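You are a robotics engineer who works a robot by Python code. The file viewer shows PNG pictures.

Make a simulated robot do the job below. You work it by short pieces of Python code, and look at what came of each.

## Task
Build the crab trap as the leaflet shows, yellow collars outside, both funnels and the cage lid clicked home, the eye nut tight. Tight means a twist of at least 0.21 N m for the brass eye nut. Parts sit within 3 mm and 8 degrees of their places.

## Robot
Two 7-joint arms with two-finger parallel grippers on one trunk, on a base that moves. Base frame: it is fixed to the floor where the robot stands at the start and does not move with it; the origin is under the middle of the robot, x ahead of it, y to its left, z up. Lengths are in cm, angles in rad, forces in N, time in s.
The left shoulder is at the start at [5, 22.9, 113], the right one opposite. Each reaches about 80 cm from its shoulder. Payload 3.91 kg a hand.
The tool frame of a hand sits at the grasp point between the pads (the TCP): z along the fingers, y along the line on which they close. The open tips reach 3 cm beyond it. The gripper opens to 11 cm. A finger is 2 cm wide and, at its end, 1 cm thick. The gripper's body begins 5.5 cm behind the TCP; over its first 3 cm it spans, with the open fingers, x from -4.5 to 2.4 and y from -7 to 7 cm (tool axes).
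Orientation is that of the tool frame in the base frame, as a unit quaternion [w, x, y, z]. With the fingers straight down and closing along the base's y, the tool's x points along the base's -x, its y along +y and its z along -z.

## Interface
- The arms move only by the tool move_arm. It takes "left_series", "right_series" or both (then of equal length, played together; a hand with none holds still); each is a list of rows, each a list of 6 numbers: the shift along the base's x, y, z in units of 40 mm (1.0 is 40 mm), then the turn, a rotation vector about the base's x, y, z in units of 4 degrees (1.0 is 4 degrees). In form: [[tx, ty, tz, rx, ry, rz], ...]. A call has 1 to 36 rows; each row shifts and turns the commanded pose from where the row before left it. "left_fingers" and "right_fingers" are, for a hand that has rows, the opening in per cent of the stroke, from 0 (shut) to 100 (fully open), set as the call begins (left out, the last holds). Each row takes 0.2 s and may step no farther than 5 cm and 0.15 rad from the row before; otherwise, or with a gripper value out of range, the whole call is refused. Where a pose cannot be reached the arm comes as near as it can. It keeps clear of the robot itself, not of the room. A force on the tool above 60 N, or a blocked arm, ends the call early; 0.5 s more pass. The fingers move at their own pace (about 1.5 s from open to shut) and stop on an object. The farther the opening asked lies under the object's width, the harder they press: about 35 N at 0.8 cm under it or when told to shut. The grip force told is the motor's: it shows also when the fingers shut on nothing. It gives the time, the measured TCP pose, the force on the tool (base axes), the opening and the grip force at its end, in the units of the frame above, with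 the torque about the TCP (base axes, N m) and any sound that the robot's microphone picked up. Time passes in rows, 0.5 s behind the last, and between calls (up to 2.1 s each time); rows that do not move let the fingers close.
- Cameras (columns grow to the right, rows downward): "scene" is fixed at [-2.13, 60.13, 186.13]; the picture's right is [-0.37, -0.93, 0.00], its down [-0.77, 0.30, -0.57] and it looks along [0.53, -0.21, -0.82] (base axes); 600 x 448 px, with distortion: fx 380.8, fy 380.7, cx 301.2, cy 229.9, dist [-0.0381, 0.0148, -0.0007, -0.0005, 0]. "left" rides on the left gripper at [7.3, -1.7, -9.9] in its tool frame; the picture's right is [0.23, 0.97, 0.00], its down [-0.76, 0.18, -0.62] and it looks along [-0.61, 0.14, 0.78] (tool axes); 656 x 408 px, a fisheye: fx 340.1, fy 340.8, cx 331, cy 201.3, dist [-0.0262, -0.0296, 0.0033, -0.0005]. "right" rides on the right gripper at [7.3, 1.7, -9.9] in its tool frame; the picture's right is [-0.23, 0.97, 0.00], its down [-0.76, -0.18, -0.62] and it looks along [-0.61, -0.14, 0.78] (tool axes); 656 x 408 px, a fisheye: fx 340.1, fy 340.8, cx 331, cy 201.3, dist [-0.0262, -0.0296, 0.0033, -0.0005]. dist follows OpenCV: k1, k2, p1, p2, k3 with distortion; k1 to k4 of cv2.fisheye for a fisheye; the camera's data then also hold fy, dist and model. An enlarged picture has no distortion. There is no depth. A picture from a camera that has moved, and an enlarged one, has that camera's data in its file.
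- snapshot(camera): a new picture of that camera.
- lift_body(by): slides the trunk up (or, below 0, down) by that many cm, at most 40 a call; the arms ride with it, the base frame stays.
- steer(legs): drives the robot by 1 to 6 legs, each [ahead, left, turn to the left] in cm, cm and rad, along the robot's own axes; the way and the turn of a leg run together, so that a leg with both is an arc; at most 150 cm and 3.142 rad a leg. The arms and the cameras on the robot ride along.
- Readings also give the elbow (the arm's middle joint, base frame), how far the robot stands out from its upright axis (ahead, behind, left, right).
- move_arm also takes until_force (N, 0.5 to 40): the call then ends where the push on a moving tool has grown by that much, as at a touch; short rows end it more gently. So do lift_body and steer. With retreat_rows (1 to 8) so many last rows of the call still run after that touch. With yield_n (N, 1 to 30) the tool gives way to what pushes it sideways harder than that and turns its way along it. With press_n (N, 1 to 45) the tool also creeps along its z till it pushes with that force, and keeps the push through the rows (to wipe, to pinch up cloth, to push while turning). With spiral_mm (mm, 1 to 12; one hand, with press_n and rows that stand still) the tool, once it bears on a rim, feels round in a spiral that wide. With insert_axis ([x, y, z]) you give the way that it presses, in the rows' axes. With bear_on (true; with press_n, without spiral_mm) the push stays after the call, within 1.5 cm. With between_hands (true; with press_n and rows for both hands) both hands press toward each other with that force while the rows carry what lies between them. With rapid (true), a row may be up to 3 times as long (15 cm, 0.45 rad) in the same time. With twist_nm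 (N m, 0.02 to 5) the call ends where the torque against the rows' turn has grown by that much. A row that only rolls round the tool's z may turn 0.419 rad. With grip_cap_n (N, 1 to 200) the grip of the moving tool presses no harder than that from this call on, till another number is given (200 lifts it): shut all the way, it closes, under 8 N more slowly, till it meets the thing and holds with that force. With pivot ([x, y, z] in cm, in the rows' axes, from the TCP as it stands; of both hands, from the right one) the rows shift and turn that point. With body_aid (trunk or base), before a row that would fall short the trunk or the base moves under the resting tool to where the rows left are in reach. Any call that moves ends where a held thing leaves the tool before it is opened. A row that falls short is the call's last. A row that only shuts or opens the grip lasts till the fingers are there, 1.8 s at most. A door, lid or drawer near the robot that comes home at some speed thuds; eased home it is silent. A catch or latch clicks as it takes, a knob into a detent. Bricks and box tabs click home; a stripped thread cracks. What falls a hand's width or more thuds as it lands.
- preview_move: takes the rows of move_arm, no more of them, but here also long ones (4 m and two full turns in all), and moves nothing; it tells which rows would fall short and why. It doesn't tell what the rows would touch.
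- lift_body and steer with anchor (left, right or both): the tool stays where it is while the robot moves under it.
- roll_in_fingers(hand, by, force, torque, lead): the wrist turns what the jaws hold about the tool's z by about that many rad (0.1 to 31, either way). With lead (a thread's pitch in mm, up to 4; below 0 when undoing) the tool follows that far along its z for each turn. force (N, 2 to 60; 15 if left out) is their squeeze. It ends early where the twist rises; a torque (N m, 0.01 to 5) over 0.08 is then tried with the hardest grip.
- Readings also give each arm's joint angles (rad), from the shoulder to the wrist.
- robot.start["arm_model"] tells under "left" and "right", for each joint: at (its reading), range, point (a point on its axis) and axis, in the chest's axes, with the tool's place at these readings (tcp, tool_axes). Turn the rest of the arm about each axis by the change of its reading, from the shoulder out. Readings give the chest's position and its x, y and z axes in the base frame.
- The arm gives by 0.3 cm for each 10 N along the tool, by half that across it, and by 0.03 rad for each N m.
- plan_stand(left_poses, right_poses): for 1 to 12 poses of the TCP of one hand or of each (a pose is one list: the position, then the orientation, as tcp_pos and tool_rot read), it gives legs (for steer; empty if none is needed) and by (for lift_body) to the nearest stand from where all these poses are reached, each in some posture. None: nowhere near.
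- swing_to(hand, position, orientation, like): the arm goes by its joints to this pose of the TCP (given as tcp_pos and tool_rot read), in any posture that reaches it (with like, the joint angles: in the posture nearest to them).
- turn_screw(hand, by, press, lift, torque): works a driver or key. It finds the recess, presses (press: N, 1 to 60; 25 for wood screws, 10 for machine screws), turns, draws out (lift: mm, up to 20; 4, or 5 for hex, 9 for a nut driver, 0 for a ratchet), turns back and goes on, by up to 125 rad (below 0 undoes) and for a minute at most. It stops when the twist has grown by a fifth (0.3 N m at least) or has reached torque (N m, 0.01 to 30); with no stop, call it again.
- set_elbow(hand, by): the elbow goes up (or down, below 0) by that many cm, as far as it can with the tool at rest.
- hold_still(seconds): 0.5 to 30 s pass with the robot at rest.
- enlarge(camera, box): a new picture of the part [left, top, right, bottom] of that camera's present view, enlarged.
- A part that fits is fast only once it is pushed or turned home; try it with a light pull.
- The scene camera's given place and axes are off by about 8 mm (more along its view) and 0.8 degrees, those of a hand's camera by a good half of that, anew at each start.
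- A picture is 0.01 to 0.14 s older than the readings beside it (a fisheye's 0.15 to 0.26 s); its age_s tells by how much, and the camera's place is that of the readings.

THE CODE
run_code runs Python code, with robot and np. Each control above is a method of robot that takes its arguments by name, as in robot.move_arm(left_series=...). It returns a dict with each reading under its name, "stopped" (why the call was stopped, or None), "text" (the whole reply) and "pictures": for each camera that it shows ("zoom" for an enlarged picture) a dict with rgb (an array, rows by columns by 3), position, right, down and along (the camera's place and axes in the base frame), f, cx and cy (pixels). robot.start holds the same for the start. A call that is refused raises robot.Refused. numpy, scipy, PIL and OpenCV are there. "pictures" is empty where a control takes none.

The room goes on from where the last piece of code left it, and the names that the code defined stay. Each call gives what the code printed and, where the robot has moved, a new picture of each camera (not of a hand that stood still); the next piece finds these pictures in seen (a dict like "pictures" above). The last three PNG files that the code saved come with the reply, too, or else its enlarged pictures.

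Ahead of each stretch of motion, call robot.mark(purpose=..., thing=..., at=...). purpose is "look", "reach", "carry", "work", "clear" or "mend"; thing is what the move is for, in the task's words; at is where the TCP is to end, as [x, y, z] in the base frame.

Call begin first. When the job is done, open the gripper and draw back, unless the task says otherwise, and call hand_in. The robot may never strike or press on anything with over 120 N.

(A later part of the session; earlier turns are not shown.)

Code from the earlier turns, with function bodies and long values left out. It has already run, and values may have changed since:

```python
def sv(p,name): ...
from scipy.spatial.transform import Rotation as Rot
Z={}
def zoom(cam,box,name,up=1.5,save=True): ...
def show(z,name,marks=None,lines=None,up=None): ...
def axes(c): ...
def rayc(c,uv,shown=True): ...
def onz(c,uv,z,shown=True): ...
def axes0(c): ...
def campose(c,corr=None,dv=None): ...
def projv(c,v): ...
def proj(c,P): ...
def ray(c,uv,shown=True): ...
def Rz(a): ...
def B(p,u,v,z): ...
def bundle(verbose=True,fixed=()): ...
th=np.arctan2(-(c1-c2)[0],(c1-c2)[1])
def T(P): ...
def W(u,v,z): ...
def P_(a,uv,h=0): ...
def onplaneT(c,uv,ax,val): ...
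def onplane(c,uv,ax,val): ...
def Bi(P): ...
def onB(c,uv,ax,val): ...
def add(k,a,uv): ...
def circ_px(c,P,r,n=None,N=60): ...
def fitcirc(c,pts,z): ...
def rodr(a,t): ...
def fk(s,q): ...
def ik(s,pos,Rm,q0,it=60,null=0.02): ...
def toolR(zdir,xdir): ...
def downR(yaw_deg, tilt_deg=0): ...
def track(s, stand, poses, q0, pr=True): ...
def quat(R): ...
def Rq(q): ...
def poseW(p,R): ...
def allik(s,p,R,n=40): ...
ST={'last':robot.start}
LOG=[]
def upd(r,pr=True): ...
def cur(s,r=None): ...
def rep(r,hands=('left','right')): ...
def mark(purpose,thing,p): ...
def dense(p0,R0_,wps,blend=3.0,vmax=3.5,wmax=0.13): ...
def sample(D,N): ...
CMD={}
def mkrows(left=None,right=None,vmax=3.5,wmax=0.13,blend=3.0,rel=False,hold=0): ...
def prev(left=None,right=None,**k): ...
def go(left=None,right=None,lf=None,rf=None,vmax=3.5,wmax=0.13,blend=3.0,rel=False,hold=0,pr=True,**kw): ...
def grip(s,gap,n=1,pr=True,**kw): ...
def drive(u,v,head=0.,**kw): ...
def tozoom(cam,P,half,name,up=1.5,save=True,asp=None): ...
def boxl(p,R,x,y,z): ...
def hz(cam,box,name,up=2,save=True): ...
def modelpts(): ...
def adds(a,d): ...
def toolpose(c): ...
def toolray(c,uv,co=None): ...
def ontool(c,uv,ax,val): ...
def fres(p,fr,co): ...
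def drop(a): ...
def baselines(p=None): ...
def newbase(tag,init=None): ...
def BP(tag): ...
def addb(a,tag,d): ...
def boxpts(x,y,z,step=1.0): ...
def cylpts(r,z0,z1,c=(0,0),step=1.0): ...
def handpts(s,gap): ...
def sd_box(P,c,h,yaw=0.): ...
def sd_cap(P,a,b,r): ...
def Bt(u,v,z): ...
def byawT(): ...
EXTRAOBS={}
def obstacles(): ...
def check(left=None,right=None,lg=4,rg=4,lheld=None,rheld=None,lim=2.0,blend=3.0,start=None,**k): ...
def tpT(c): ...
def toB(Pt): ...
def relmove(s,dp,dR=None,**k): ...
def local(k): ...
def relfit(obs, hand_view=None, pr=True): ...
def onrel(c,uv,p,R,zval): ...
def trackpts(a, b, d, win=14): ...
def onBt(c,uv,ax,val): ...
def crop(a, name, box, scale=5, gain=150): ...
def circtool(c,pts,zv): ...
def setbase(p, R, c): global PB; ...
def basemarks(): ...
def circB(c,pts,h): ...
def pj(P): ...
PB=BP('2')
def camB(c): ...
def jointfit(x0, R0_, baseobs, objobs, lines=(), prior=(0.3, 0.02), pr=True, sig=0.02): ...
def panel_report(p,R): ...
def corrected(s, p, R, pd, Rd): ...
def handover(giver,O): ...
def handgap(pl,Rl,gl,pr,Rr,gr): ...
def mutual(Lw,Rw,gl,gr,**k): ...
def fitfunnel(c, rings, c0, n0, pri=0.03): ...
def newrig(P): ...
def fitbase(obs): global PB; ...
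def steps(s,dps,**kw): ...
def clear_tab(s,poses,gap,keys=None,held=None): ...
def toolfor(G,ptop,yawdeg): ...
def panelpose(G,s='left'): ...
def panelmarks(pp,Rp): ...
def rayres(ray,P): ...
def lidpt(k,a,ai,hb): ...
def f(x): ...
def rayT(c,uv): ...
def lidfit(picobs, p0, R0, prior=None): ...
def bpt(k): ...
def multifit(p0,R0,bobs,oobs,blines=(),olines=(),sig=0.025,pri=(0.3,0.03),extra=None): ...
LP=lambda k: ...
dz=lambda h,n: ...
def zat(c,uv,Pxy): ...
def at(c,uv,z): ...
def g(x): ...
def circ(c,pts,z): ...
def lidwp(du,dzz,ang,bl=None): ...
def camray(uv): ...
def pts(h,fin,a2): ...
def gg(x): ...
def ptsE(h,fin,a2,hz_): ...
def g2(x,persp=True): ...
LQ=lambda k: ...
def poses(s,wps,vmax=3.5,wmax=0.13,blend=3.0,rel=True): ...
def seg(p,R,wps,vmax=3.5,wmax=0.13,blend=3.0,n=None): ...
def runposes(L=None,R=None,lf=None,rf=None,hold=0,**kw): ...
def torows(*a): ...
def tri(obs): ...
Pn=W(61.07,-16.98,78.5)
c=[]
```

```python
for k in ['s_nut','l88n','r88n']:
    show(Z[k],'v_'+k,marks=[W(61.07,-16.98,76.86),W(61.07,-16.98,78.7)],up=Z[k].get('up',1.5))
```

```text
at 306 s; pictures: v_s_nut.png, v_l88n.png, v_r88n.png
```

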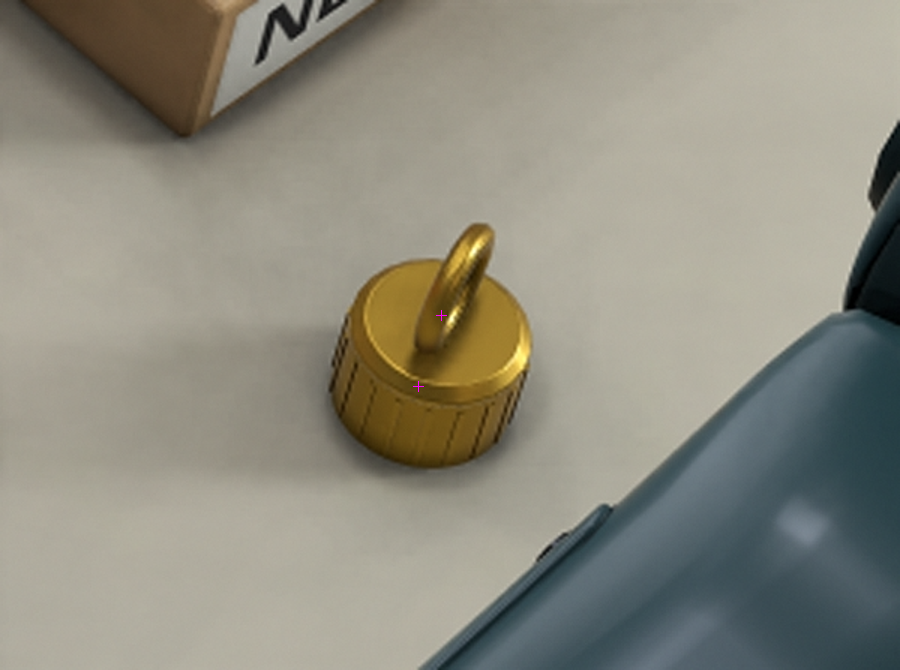

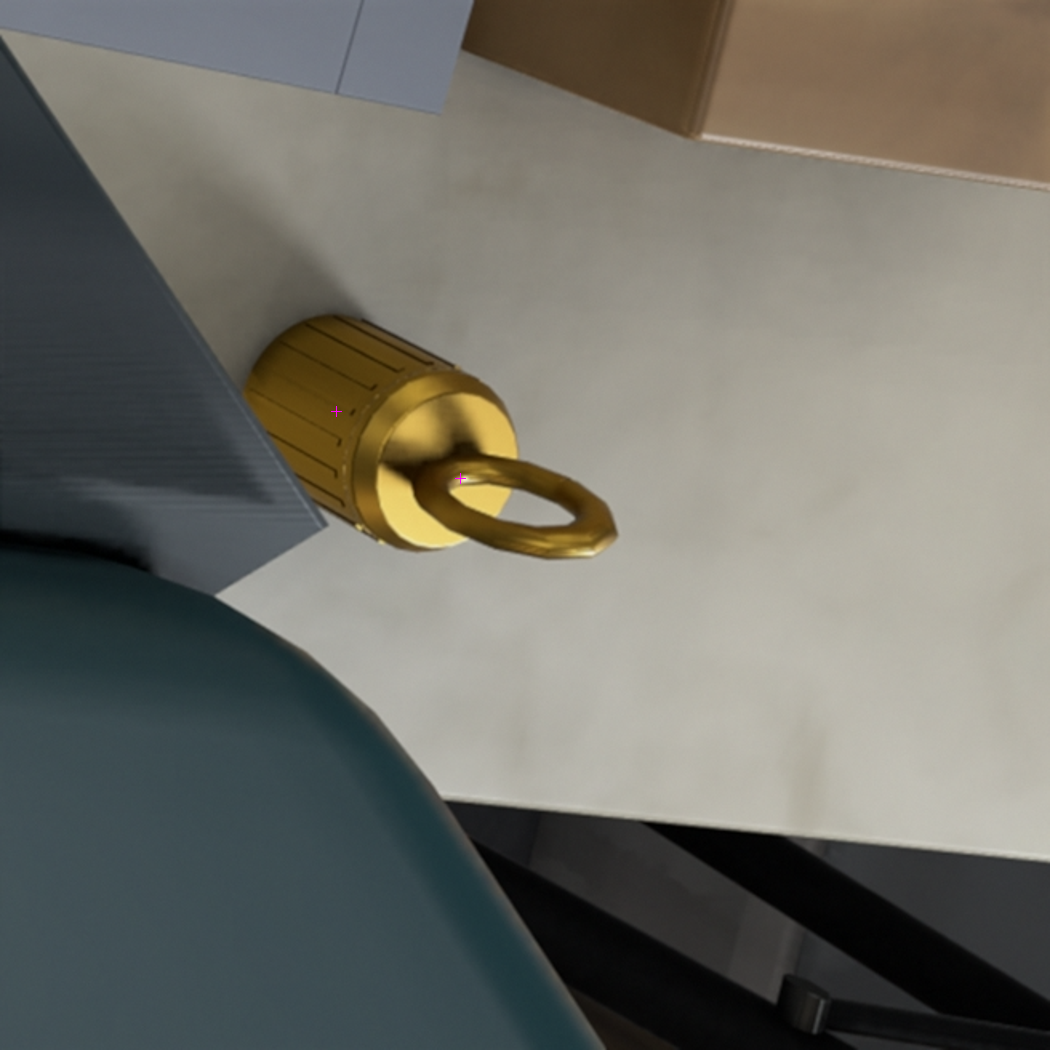

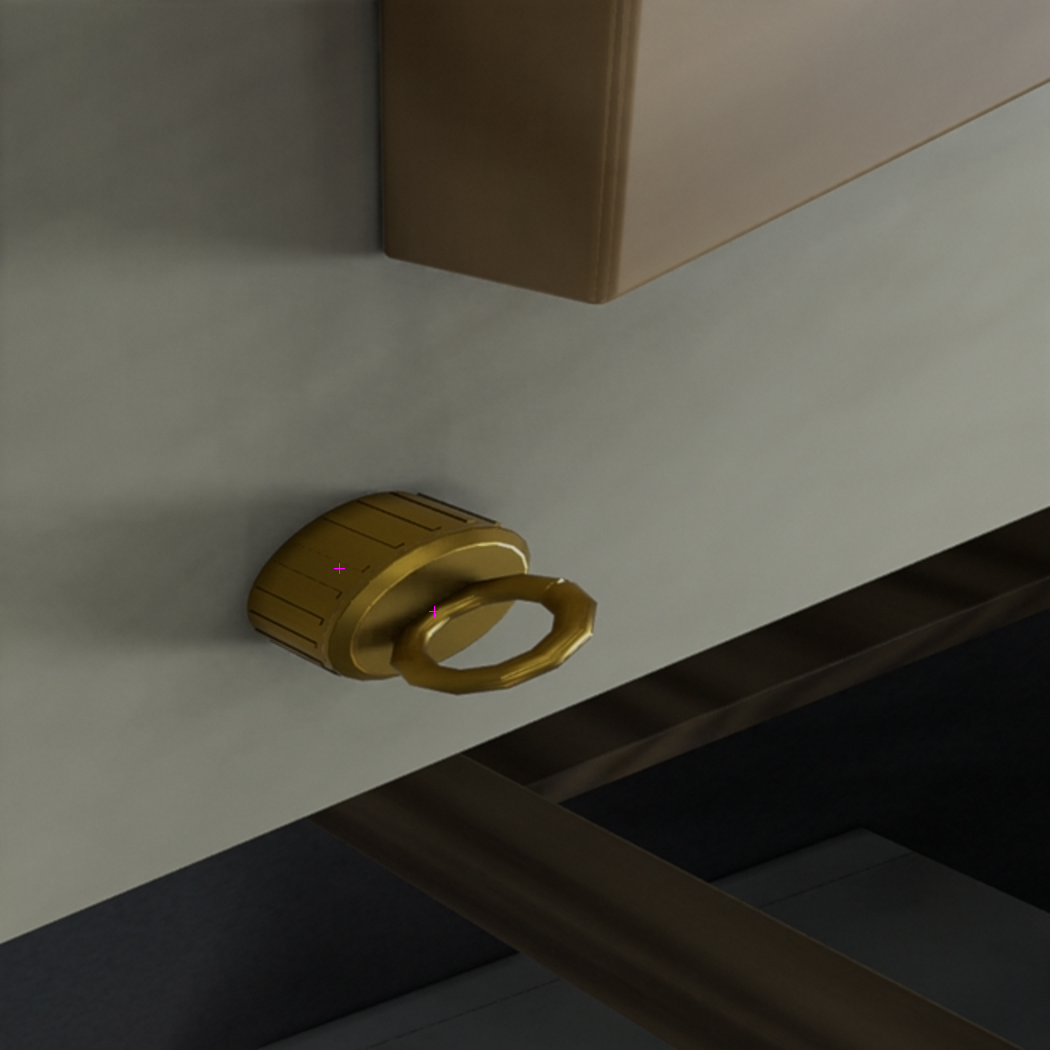

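```python
NUT=np.array([61.07,-16.98])
print(list(EXTRAOBS.keys()))
def obst2():
    O={}
    for i,(u,v) in enumerate([(76,-18.8),(76,-28.5),(66.3,-28.5),(66.3,-18.8)]): O[f'pin{i}']=lambda P,u=u,v=v:np.minimum(sd_cap(P,(u,v,86),(u,v,91.3),0.15),sd_cap(P,(u,v,87.5),(u,v,87.6),0.6))
    O['pinc']=lambda P:sd_cap(P,(70.9,-23.2,80),(70.9,-23.2,94.6),0.5)
    O['blk']=lambda P:sd_box(P,(70.9,-23,78.6),(4,5.5,1.9))
    return O
p0,R0=CMD['right']
Rw=[(np.array([78.2,3.8,94.5]),downR(-23),1.5),(np.array([68,-3,99.]),downR(60),5),(np.array([60.6,-14.5,98.]),downR(118),4),(np.r_[NUT+[-0.3,0.3],91.],downR(123),2),(np.r_[NUT,86.],downR(123))]
check(None,Rw,rg=4.6,lim=4)
prev(None,Rw+[(np.r_[NUT,80.4],downR(123))])
```

```text
['pR', 'pL', 'newrig', 'fL']
right close: [('rod', 1.9, 'finger', [78, 4, 92]), ('sfish1', 3.1, 'cam', [78, 4, 90]), ('newrig', -0.3, 'body', [61, -17, 86]), ('chest', 4.0, 'cam', [61, -16, 92]), ('fL', 3.6, 'finger', [78, 4, 90])]
rows 27 preview: right hand would fall short: row 21, 22 (row 21: joint 4 at its end (1 is at the shoulder); short by 1.2 cm and 0.07 rad; another posture of the arm reaches the last pose; with body_aid the robot looks for a place from which the rows are in reach)
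at 306 s; pictures: scene
```

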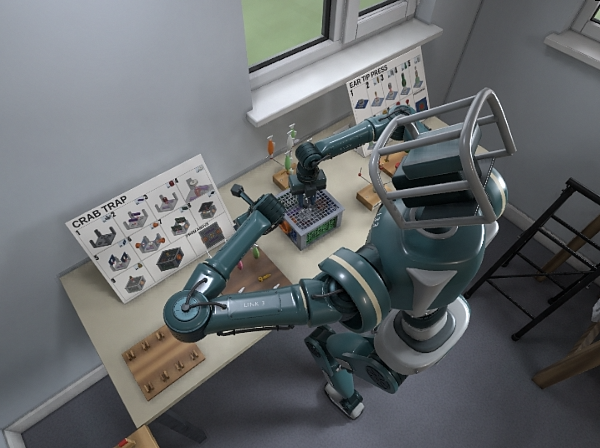

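```python
am=robot.start['arm_model']['right']
for j in am['joints'] if 'joints' in am else am: print(j, '' if 'joints' in am else am[j])
print({k:v for k,v in am.items() if k!='joints'} if 'joints' in am else '')
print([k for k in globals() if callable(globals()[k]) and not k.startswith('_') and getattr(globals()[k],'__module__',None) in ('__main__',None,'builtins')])
rows,PS=mkrows(None,Rw+[(np.r_[NUT,80.4],downR(123))])
for i in range(16,27): print(i+1,PS['right'][i][0].round(1))
print(ST['last']['text'])
```

```text
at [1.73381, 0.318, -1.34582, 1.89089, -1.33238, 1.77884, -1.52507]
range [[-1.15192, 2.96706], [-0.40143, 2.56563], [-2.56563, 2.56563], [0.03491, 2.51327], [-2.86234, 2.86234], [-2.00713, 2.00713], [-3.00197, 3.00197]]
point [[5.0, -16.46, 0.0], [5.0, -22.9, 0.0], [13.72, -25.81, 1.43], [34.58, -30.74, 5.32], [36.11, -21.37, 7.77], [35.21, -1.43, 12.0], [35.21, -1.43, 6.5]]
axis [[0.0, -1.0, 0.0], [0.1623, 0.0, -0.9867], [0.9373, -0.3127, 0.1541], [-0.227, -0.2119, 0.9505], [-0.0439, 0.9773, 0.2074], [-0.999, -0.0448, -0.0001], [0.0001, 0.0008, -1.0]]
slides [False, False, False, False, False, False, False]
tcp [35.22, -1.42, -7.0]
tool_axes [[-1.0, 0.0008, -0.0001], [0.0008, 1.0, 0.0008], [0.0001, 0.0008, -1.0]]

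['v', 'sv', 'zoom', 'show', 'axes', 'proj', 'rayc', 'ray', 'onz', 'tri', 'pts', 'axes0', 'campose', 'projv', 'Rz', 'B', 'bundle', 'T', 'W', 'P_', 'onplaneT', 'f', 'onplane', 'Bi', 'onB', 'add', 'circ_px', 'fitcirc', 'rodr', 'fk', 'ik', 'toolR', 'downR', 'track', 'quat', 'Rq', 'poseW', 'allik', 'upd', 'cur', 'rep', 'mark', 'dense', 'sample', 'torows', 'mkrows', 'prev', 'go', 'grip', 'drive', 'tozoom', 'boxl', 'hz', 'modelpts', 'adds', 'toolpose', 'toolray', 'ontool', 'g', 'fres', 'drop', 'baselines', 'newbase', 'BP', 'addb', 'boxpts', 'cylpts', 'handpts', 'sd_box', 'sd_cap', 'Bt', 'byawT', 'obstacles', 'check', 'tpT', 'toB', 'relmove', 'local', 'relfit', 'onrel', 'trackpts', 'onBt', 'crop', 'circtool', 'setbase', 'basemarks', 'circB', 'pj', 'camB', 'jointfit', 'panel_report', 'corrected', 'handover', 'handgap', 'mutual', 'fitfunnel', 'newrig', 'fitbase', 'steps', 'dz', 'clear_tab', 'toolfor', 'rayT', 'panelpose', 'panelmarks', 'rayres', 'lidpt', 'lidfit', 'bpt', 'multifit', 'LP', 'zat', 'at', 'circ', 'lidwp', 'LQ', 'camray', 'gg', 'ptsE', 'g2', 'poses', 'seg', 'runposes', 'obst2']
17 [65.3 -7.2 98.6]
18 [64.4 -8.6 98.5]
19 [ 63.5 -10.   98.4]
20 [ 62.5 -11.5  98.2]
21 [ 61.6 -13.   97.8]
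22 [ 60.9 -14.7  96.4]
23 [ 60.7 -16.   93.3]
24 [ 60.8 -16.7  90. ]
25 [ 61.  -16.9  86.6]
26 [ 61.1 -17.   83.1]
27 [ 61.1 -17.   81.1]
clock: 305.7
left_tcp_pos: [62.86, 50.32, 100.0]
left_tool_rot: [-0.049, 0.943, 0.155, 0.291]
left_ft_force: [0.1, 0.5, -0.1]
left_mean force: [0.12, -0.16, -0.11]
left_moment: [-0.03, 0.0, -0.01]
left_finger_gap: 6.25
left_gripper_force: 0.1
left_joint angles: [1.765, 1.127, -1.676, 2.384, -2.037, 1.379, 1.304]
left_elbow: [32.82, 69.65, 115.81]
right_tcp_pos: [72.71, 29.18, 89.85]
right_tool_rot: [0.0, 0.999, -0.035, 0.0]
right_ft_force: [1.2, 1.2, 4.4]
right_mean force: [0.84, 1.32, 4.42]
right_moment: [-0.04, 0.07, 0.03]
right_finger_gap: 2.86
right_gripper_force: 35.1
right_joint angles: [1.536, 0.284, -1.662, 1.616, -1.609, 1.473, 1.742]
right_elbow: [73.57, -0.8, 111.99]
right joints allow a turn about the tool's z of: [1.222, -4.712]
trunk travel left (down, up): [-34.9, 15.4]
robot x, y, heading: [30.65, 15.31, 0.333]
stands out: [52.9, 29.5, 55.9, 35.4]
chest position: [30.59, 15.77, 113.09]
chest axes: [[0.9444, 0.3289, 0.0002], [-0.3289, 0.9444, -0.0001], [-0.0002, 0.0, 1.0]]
at 306 s; pictures: none, as the robot has not moved
```

```python
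OLD=dict(EXTRAOBS); EXTRAOBS.clear(); EXTRAOBS.update(obst2())
EXTRAOBS['newrig']=lambda P:np.full(len(P),99.)
EXTRAOBS['trap']=lambda P:sd_box(P,Bt(0,0,4.9),(9.0,9.0,4.95),byawT())
_hp=handpts
def handpts(s,gap):
    D=_hp(s,gap)
    D['body']=np.vstack([boxpts((-2.4,2.4),(-5.8,5.8),(-11,-5.5),0.4),boxpts((-4.5,-2.4),(-1.9,1.9),(-11,-5.5),0.4)])
    D['wrist']=np.vstack([cylpts(4.0,-11,-15),cylpts(5.5,-15,-24)])
    return D
Rw=[(np.array([78.2,3.8,94.5]),downR(-23),1.5),(np.array([69,-3,95.5]),downR(60),5),(np.array([62.3,-12.5,91.]),downR(118),4),(np.r_[NUT+[-0.0,0.0],87.],downR(123),1.5),(np.r_[NUT,85.],downR(123))]
check(None,Rw+[(np.r_[NUT,80.4],downR(123))],rg=4.6,lim=4)
prev(None,Rw+[(np.r_[NUT,80.4],downR(123))])
```

```text
right close: [('rod', 1.9, 'finger', [78, 4, 92]), ('sfish1', 3.1, 'cam', [78, 4, 90]), ('pin3', 0.9, 'body', [61, -17, 82]), ('blk', 2.4, 'finger', [61, -17, 81]), ('trap', 0.1, 'finger', [78, 4, 90])]
rows 26 preview: every row is in reach
at 306 s; pictures: scene
```

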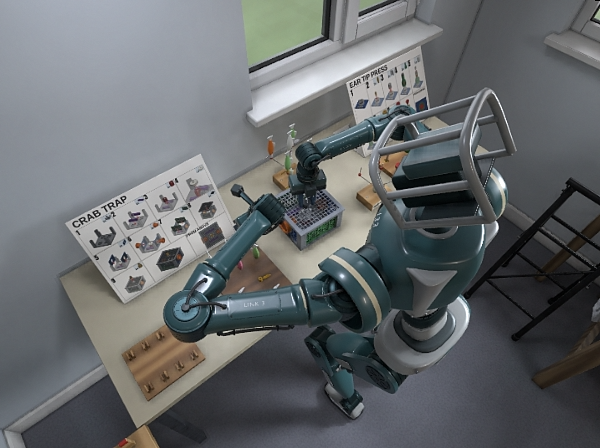

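```python
YN=121
p0,R0=CMD['right']
pa=p0+[0.05,0.03,0.22]
mark('clear','trap top',(78.2,3.8,93.5))
runposes(None,[(pa,R0)]*3,rf=4.7)
if ST['last']['right_finger_gap']>3.6:
    mark('reach','brass eye nut',(NUT[0],NUT[1],80.4))
    Rw=[(np.array([78.2,3.8,94.5]),downR(-23),1.5),(np.array([69,-3,95.5]),downR(60),5),(np.array([62.3,-12.5,91.]),downR(116),4),(np.r_[NUT,87.],downR(YN),1.5),(np.r_[NUT,86.2],downR(YN))]
    go(None,Rw,vmax=3.0,hold=2)
    Z['r90']=tozoom('right',W(NUT[0],NUT[1],79),60,'r90',up=1.5)
    Z['l90']=tozoom('left',W(NUT[0]+2,NUT[1],85),60,'l90',up=1.5)
```

```text
t 306.4 stopped: None chest [ 34.079   4.899 113.08 ]
 right: p[78.25  3.83 89.85] x[ 0.92  -0.392  0.   ] z[ 0.  0. -1.] F[ 0.4 -0.6  0.1] M[ 0.03 -0.   -0.02] gap 4.69 grip 0.1 q[ 1.54  0.28 -1.66  1.62 -1.61  1.47  1.74] el[ 69. -25. 112.]
 | right joints allow a turn about the tool's z of: [1.222, -4.712]
t 311.7 stopped: None chest [ 34.079   4.899 113.09 ]
 right: p[ 61.01 -16.81  86.23] x[-0.511  0.86   0.003] z[ 0.001  0.004 -1.   ] F[-0.  -1.3 -0.4] M[ 0.    0.04 -0.01] gap 4.66 grip 0.0 q[ 1.42  1.16 -1.78  2.49 -1.89  1.41 -0.74] el[ 53. -46. 110.]
 | right joints allow a turn about the tool's z of: [3.665, -2.269]
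at 312 s; pictures: scene, right, r90.png, l90.png
```

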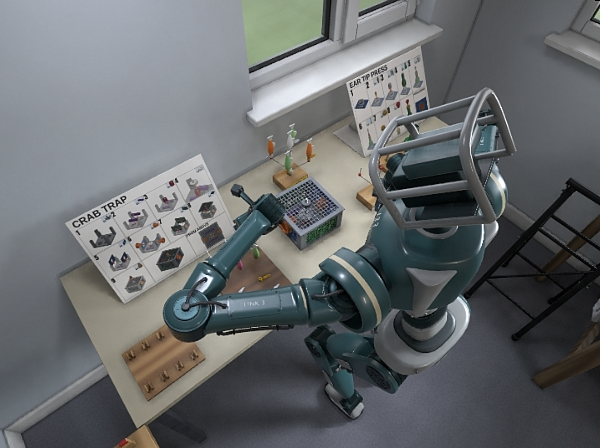

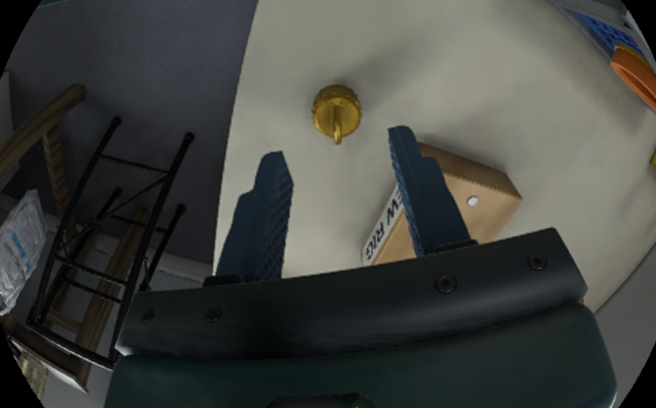

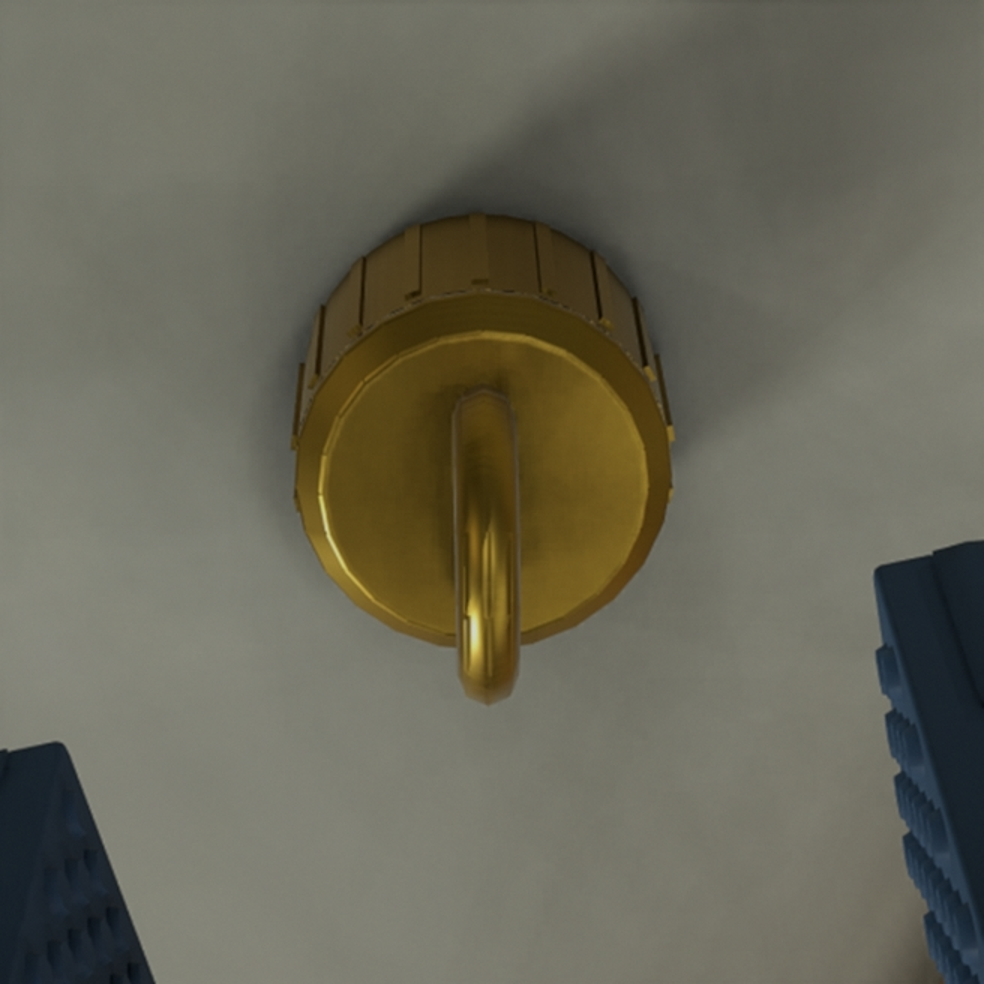

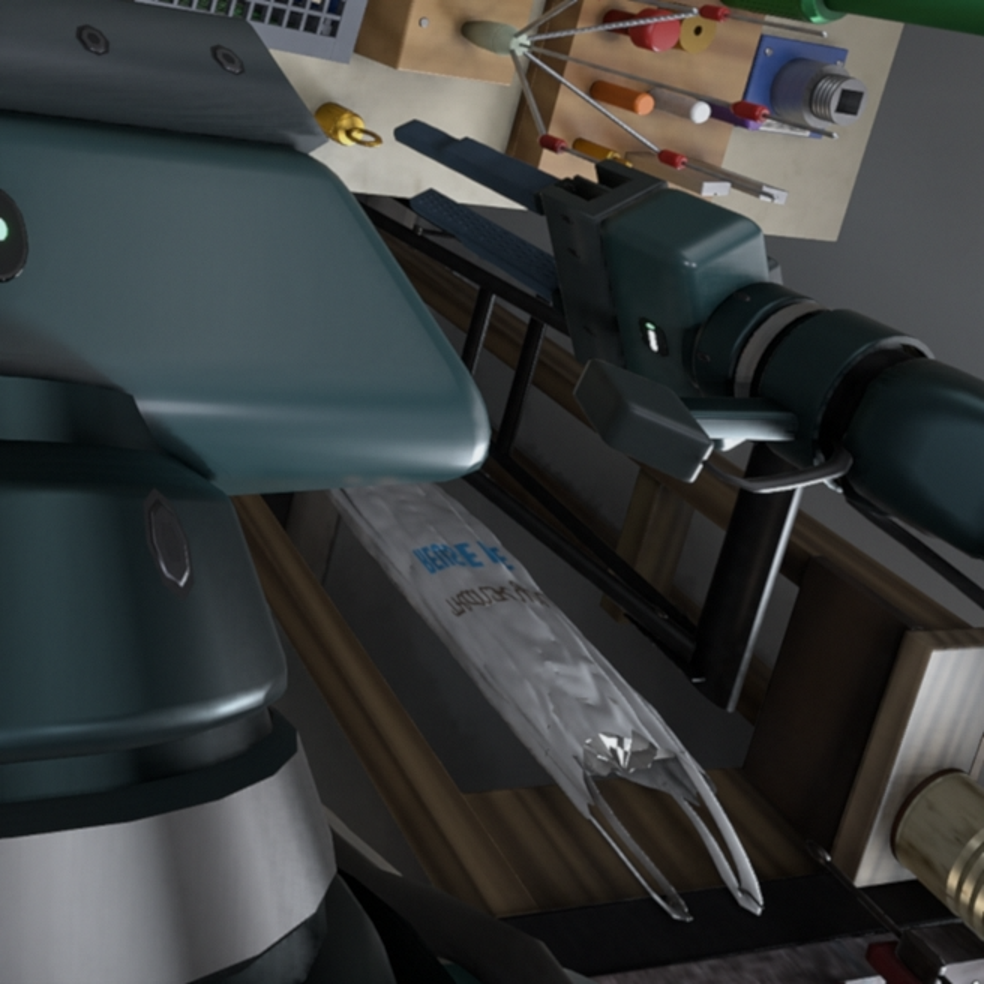

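```python
bot=[(478,213),(420,224),(362,258),(537,223),(595,253),(636,300),(322,308),(301,365),(658,356)]
topf=[(483,332),(440,337),(400,353),(363,379),(338,413),(324,453),(321,497),(329,539),(350,578),(382,606),(523,336),(562,352),(598,378),(626,412),(643,452),(647,490),(638,535),(612,580),(570,612)]
outer=[(483,291),(440,295),(392,314),(350,345),(317,388),(299,440),(297,495),(311,545),(345,596),(397,630),(440,644),(535,641),(590,617),(637,569),(665,518),(672,470),(662,410),(635,360),(590,320),(540,297)]
print('bottom',circ('r90',bot,76.9))
for z in (78.4,78.6,78.8): print(z,'top',circ('r90',topf,z),'outer',circ('r90',outer,z-0.2))
print(cur('right'),CMD['right'])
Z['l90b']=tozoom('left',W(65.5,-17.5,90),20,'l90b',up=1.5)
show(Z['l90b'],'l90b',marks=[W(66.3,-18.8,91.3),W(66.3,-18.8,87.5)],up=1.5)
```

```text
bottom (array([ 61.012, -16.881]), np.float64(2.853857345639193))
78.4 top (array([ 61.051, -17.008]), np.float64(2.4485614585063513)) outer (array([ 61.055, -16.988]), np.float64(2.8582694584506587))
78.6 top (array([ 61.021, -16.923]), np.float64(2.4213053140804752)) outer (array([ 61.024, -16.904]), np.float64(2.8268029218676554))
78.8 top (array([ 60.99 , -16.838]), np.float64(2.3940491696487483)) outer (array([ 60.994, -16.82 ]), np.float64(2.795336385284756))
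(array([ 61.007, -16.805,  86.23 ]), array([[-0.511,  0.86 ,  0.001],
       [ 0.86 ,  0.511,  0.004],
       [ 0.003,  0.003, -1.   ]])) (array([ 61.07, -16.98,  86.2 ]), array([[-0.515,  0.857,  0.   ],
       [ 0.857,  0.515,  0.   ],
       [ 0.   ,  0.   , -1.   ]]))
at 312 s; pictures: l90b.png
```

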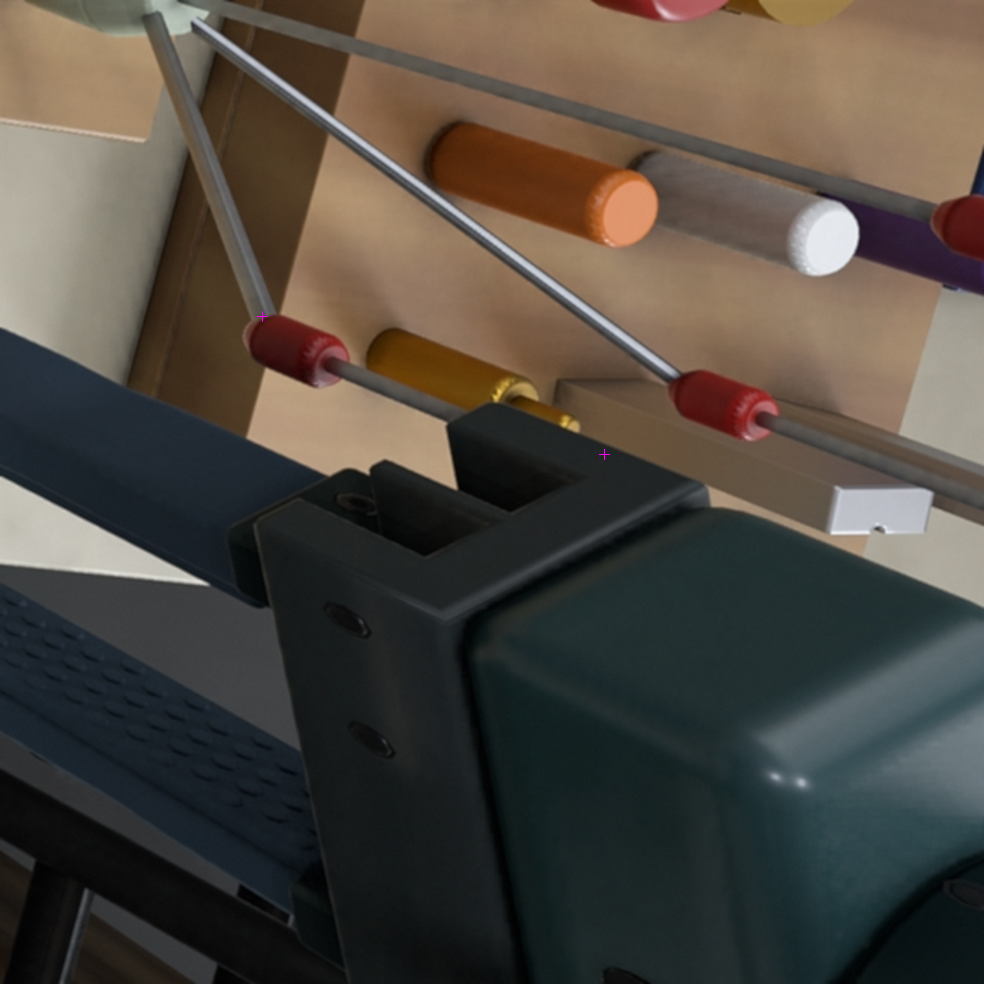

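```python
mark('reach','brass eye nut',(NUT[0],NUT[1],80.38))
tot=np.array([0.0,-0.03,80.38-86.2])
steps('right',[tot/12]*12+[np.zeros(3)]*2,until_force=4)
Z['r91']=tozoom('right',W(NUT[0],NUT[1],79),70,'r91',up=1.3)
Z['l91']=tozoom('left',W(64,-17.5,86),36,'l91',up=1.5)
```

```text
t 314.8 stopped: None chest [ 34.146   4.971 112.82 ]
 left: p[ 75.86  27.02 100.04] x[ 0.826 -0.006  0.564] z[ 0.564 -0.002 -0.826] F[-0.5 -0.3 -0.2] M[ 0.03 -0.03  0.03] gap 6.25 grip 0.0 q[ 1.79  1.13 -1.7   2.38 -2.02  1.38  1.3 ] el[ 54.  55. 116.]
 right: p[ 60.94 -17.    80.39] x[-0.507  0.862  0.006] z[ 0.001  0.007 -1.   ] F[ 0.3  0.4 -0.6] M[0.02 0.02 0.01] gap 4.66 grip 0.1 q[ 1.32  1.11 -1.9   2.4  -2.07  1.29 -0.72] el[ 54. -45. 109.]
 | right joints allow a turn about the tool's z of: [3.84, -2.443]
at 315 s; pictures: scene, right, r91.png, l91.png
```

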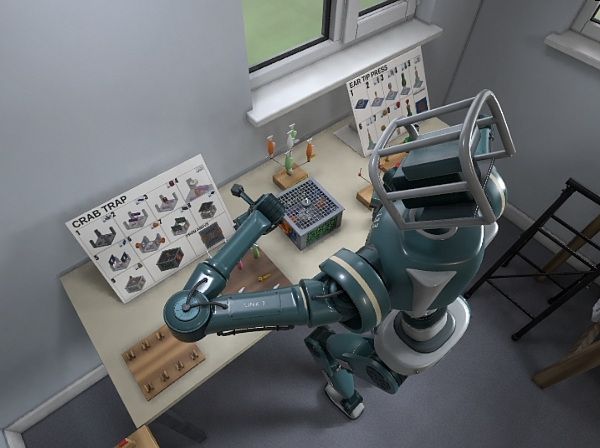

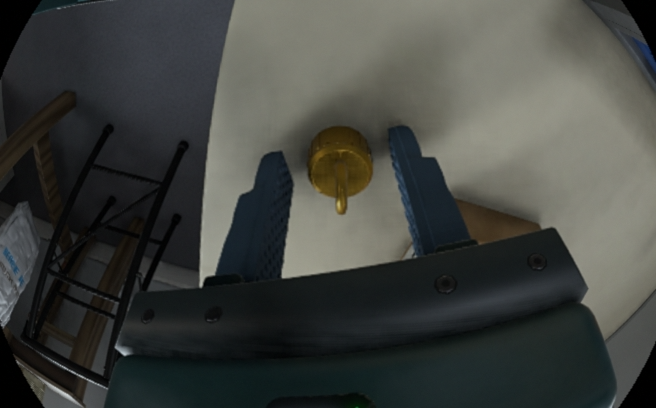

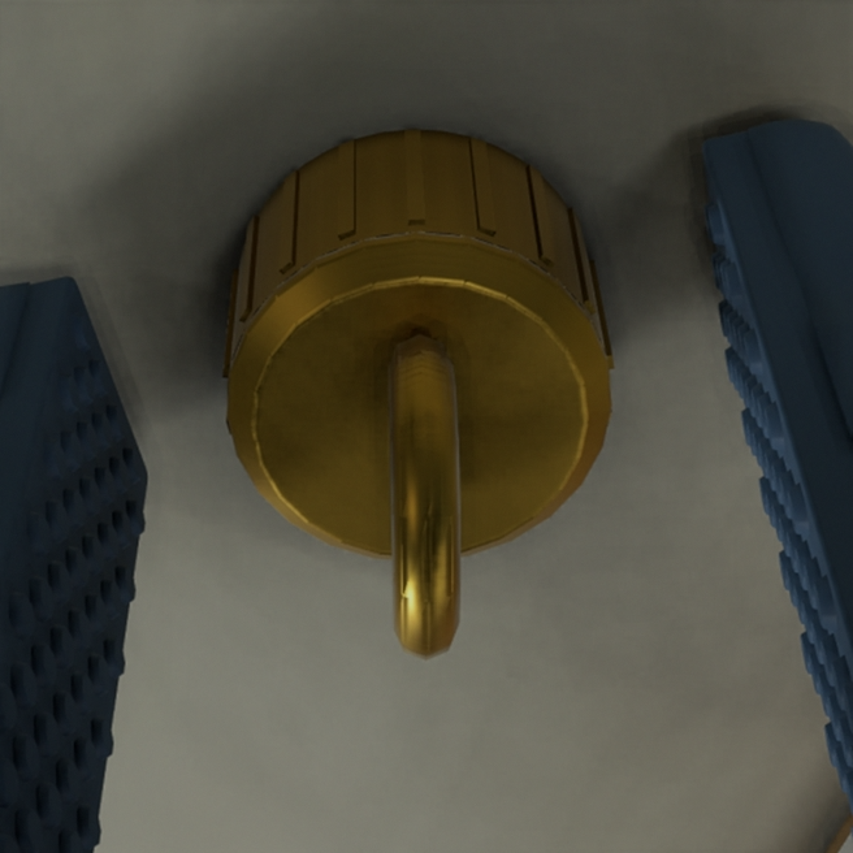

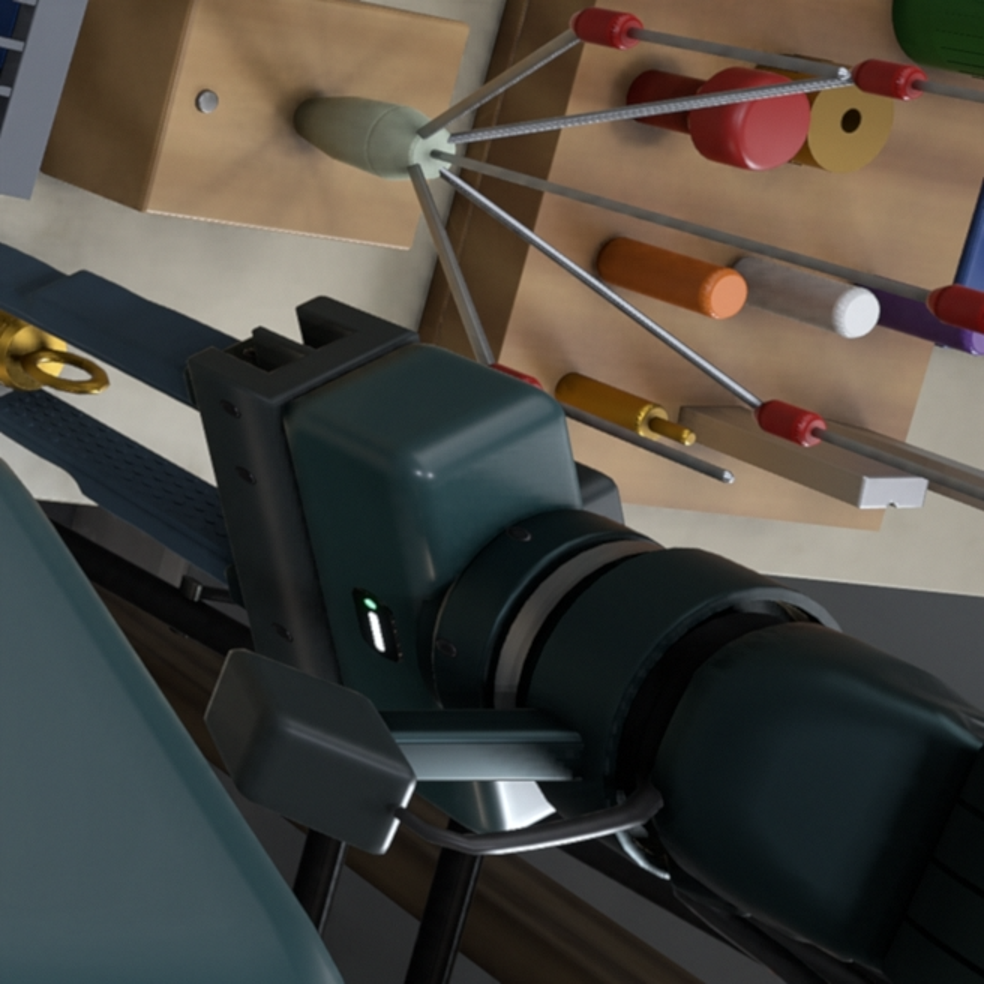

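```python
bot=[(412,129),(380,133),(356,141),(320,157),(298,172),(258,218),(445,132),(470,140),(505,153),(528,167),(568,208)]
topf=[(420,278),(375,283),(335,297),(297,322),(270,358),(255,400),(255,442),(268,482),(298,516),(465,283),(507,298),(545,324),(572,360),(586,402),(584,444),(569,482),(538,516)]
cb=circ('r91',bot,76.9); print('bottom',cb)
p,R=cur('right')
for z in (78.55,78.65,78.75):
    ct=circ('r91',topf,z); print(z,'top',ct,'tool',(R.T@(np.r_[ct[0],z]-p)).round(3))
print('bottom tool',(R.T@(np.r_[cb[0],76.86]-p)).round(3))
print(p,R)
```

```text
bottom (array([ 61.08 , -17.024]), np.float64(2.7439972277941176))
78.55 top (array([ 61.134, -17.182]), np.float64(2.4525815287865176)) tool [-0.263  0.071  1.839]
78.65 top (array([ 61.11 , -17.118]), np.float64(2.4322054228729484)) tool [-0.196  0.083  1.739]
78.75 top (array([ 61.087, -17.055]), np.float64(2.4118293169641825)) tool [-0.129  0.095  1.64 ]
bottom tool [-0.11   0.097  3.53 ]
[ 60.938 -17.004  80.39 ] [[-0.507  0.862  0.001]
 [ 0.862  0.507  0.007]
 [ 0.006  0.004 -1.   ]]
at 315 s; pictures: none, as the robot has not moved
```

```python
p,R=cur('right')
d=R@np.array([-0.13,0.09,0]); d[2]=0
steps('right',[d]+[np.zeros(3)]*4,right_fingers=1.7/11*100)
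Z['r92']=tozoom('right',W(NUT[0],NUT[1],79),70,'r92',up=1.3)
```

```text
t 315.9 stopped: None chest [ 34.146   4.971 112.82 ]
 left: p[ 75.86  27.02 100.01] x[ 0.826 -0.006  0.564] z[ 0.564 -0.002 -0.826] F[ 0.8 -0.6  0.2] M[-0.05  0.01 -0.02] gap 6.25 grip 0.1 q[ 1.79  1.13 -1.7   2.38 -2.02  1.38  1.3 ] el[ 54.  55. 116.]
 right: p[ 61.12 -17.1   80.36] x[-0.507  0.862  0.006] z[ 0.001  0.007 -1.   ] F[-0.4 -0.2 -0.4] M[-0.02  0.02  0.  ] gap 2.68 grip 34.3 q[ 1.32  1.11 -1.9   2.4  -2.07  1.29 -0.73] el[ 54. -45. 108.]
 | right joints allow a turn about the tool's z of: [3.84, -2.443]
at 316 s; pictures: scene, right, r92.png
```

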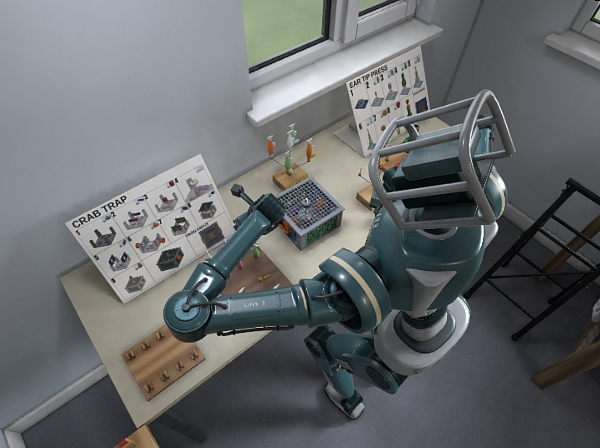

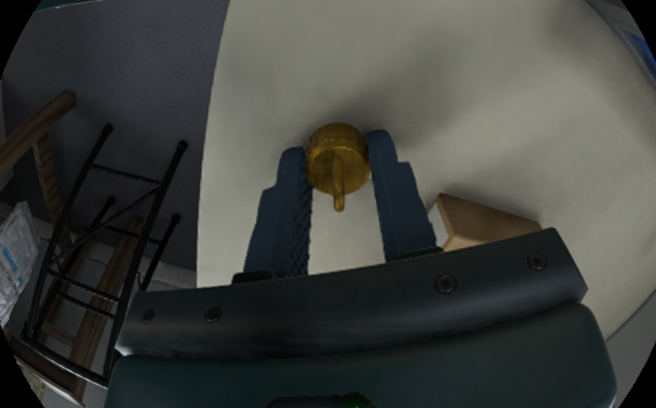

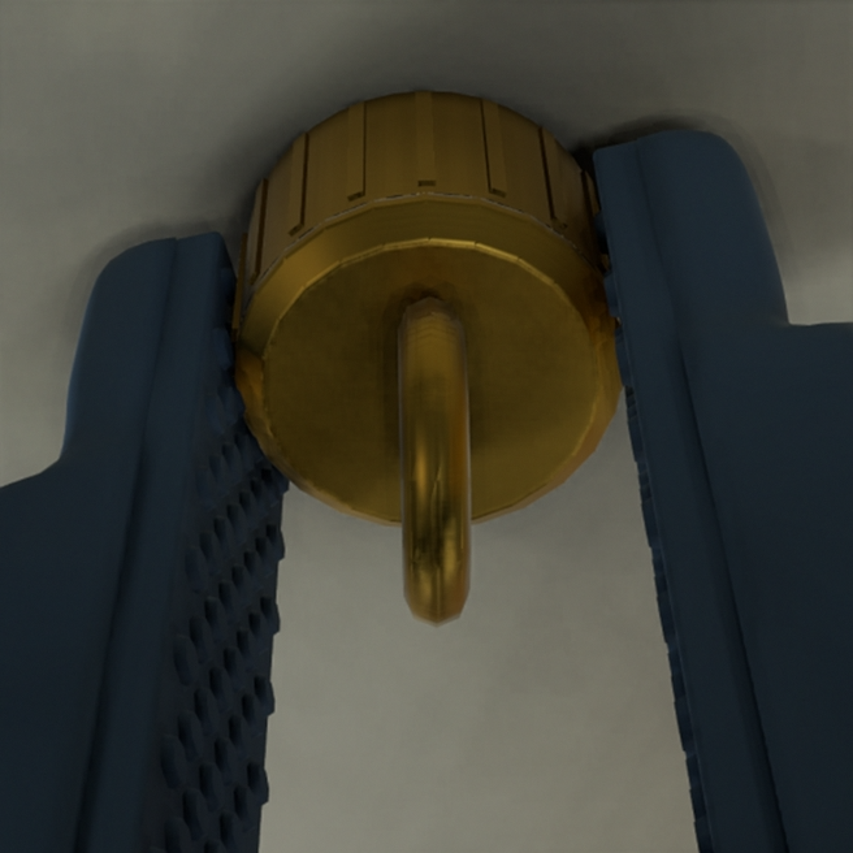

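```python
topf=[(430,241),(385,245),(345,260),(307,285),(280,320),(265,362),(264,404),(277,446),(307,482),(475,245),(517,260),(556,286),(583,322),(597,363),(595,405),(580,446),(548,482)]
p,R=cur('right')
for z in (78.65,78.72,78.8):
    ct=circ('r92',topf,z); print(z,'top',ct,'tool',(R.T@(np.r_[ct[0],z]-p)).round(3))
ct=circ('r92',topf,78.72)
Gn=(R.T@(np.r_[ct[0],76.86]-p),R.T.copy()); print(Gn)
pc=Bt(0,0,0); YR=190
Rf=downR(YR); pf=np.r_[pc[:2],89.31+1.1]-Rf@Gn[0]; print(pf)
Rw=[(np.r_[p[:2],87.],downR(YN),1.0),(np.array([62.5,-12.3,91.5]),downR(YN+2),3),(np.array([70,-3,95.]),downR(155),5),(pf+[-0.5,-0.5,1.2],downR(YR-2),1.5),(pf,Rf)]
check(None,Rw,rg=2.8,rheld=cylpts(1.45,1.6,3.5),lim=3); prev(None,Rw)
```

```text
78.65 top (array([ 61.073, -16.822]), np.float64(2.4006014744414084)) tool [0.25  0.094 1.712]
78.72 top (array([ 61.057, -16.778]), np.float64(2.3864061846167046)) tool [0.296 0.102 1.642]
78.8 top (array([ 61.039, -16.729]), np.float64(2.3701829962420575)) tool [0.349 0.112 1.563]
(array([0.285, 0.095, 3.502]), array([[-0.507,  0.862,  0.006],
       [ 0.862,  0.507,  0.004],
       [ 0.001,  0.007, -1.   ]]))
[78.431  3.863 93.912]
right close: [('rod', 1.5, 'held', [78, 4, 94]), ('pin3', 1.1, 'body', [61, -17, 80]), ('blk', 2.7, 'finger', [61, -17, 80])]
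rows 15 preview: every row is in reach
at 316 s; pictures: scene
```

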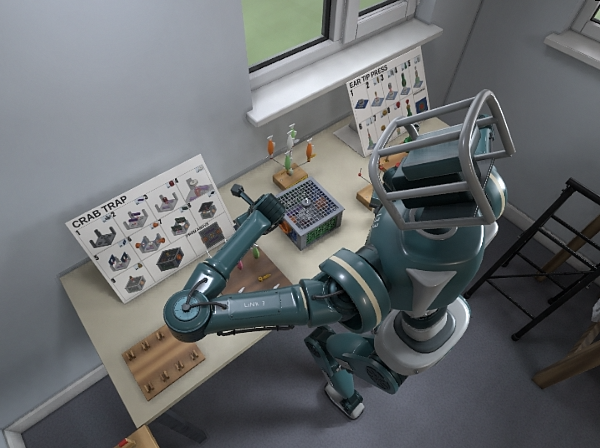

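```python
t91=[(420,278),(375,283),(335,297),(297,322),(270,358),(255,400),(255,442),(268,482),(298,516),(465,283),(507,298),(545,324),(572,360),(586,402),(584,444),(569,482),(538,516)]
for k,t in (('r91',t91),('r92',topf)):
    z=Z[k]; print(k,z['f'],z['cx'],z['cy'],z['position'],z['along'],z.get('age_s'))
    pt,Rt=toolpose(z); print(' implied tool',T(pt),(Rz(-th)@Rt).round(3).tolist())
print([ (l['clock'],T(l['right_tcp_pos']).round(2)) for l in LOG[-3:]])
Z['r92f']=dict(robot.snapshot(camera='right')['pictures']['right']); Z['r92f'].update(cam='right',up=1)
pt,Rt=toolpose(Z['r92f']); print(' implied tool (full view)',T(pt),(Rz(-th)@Rt).round(3).tolist())
```

```text
r91 1523.2 278.8 442.5 [58.8   9.74 90.27] [ 0.371 -0.496 -0.785] 0.177
 implied tool [ 61.024 -17.093  80.334] [[-0.51, 0.86, 0.002], [0.86, 0.51, 0.006], [0.004, 0.005, -1.0]]
r92 1526.3 297.2 428.8 [58.9   9.87 90.17] [ 0.37  -0.495 -0.786] 0.176
 implied tool [ 61.157 -16.985  80.22 ] [[-0.511, 0.86, 0.0], [0.86, 0.511, 0.007], [0.006, 0.004, -1.0]]
[(311.7, array([ 61.01, -16.81,  86.23])), (314.8, array([ 60.94, -17.  ,  80.39])), (315.9, array([ 61.12, -17.1 ,  80.36]))]
 implied tool (full view) [ 61.157 -16.985  80.22 ] [[-0.511, 0.86, 0.0], [0.86, 0.511, 0.007], [0.006, 0.004, -1.0]]
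at 316 s; pictures: none, as the robot has not moved
```

```python
t90=[(483,332),(440,337),(400,353),(363,379),(338,413),(324,453),(321,497),(329,539),(350,578),(382,606),(523,336),(562,352),(598,378),(626,412),(643,452),(647,490),(638,535),(612,580),(570,612)]
for k,t,zs in (('r90',t90,(7.4,7.5,7.6)),('r91',t91,(1.55,1.65,1.75)),('r92',topf,(1.55,1.65,1.75))):
    for zv in zs:
        c,r=circtool(Z[k],t,zv); print(k,c.round(3),round(2*r,3))
b92=[(424,91),(392,95),(366,102),(330,117),(308,132),(268,179),(456,93),(481,99),(517,112),(540,125),(581,168)]
for zv in (3.4,3.5,3.6):
    c,r=circtool(Z['r92'],b92,zv); print('bot',c.round(3),round(2*r,3))
# finger tips' inner front corners
for uv in ((219,232),(594,150)): print(ontool(Z['r92'],uv,2,3.0).round(2))
```

```text
r90 [-0.016 -0.012  7.4  ] 2.407
r90 [-0.061 -0.021  7.5  ] 2.421
r90 [-0.106 -0.03   7.6  ] 2.435
r91 [0.018 0.07  1.55 ] 2.407
r91 [-0.049  0.058  1.65 ] 2.428
r91 [-0.116  0.046  1.75 ] 2.448
r92 [0.189 0.007 1.55 ] 2.4
r92 [ 0.123 -0.006  1.65 ] 2.42
r92 [ 0.057 -0.018  1.75 ] 2.44
bot [0.198 0.016 3.4  ] 2.786
bot [0.142 0.005 3.5  ] 2.807
bot [ 0.085 -0.006  3.6  ] 2.827
[ 0.99 -1.42  3.  ]
[1.01 1.45 3.  ]
at 316 s; pictures: none, as the robot has not moved
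```

```python
p,R=cur('right')
Gn=(np.array([0.115,0,3.52]),Rot.from_rotvec([0,0,0]).as_matrix())
pf=np.r_[pc[:2],89.31+1.0]-Rf@Gn[0]; print(pf)
Rw=[(np.r_[p[:2],87.],downR(YN),1.0),(np.array([62.5,-12.3,91.5]),downR(YN+2),3),(np.array([70,-3,95.]),downR(155),5),(pf+[-0.5,-0.5,1.2],downR(YR-2),1.5),(pf,Rf)]
mark('carry','brass eye nut',pf-[0,0,1.2])
go(None,Rw,vmax=2.4,hold=2)
Z['r93']=tozoom('right',B(PB,0,0,12.5),60,'r93',up=1.5)
Z['l93']=tozoom('left',B(PB,0,0,12.8),22,'l93',up=1.5)
Z['s93']=tozoom('scene',B(PB,0,0,12.8),14,'s93',up=1.5)
```

```text
[78.246  3.927 93.83 ]
t 320.0 stopped: None chest [ 33.927   4.92  113.22 ]
 right: p[78.34  3.93 93.92] x[-0.984 -0.176 -0.003] z[ 0.002  0.004 -1.   ] F[-0.2 -0.2 -1.1] M[-0.   -0.01 -0.01] gap 2.68 grip 35.0 q[ 1.58  0.29 -1.59  1.62 -1.57  1.55 -1.98] el[ 69. -25. 113.]
 | right joints allow a turn about the tool's z of: [5.061, -0.873]
at 320 s; pictures: scene, right, r93.png, l93.png, s93.png
```

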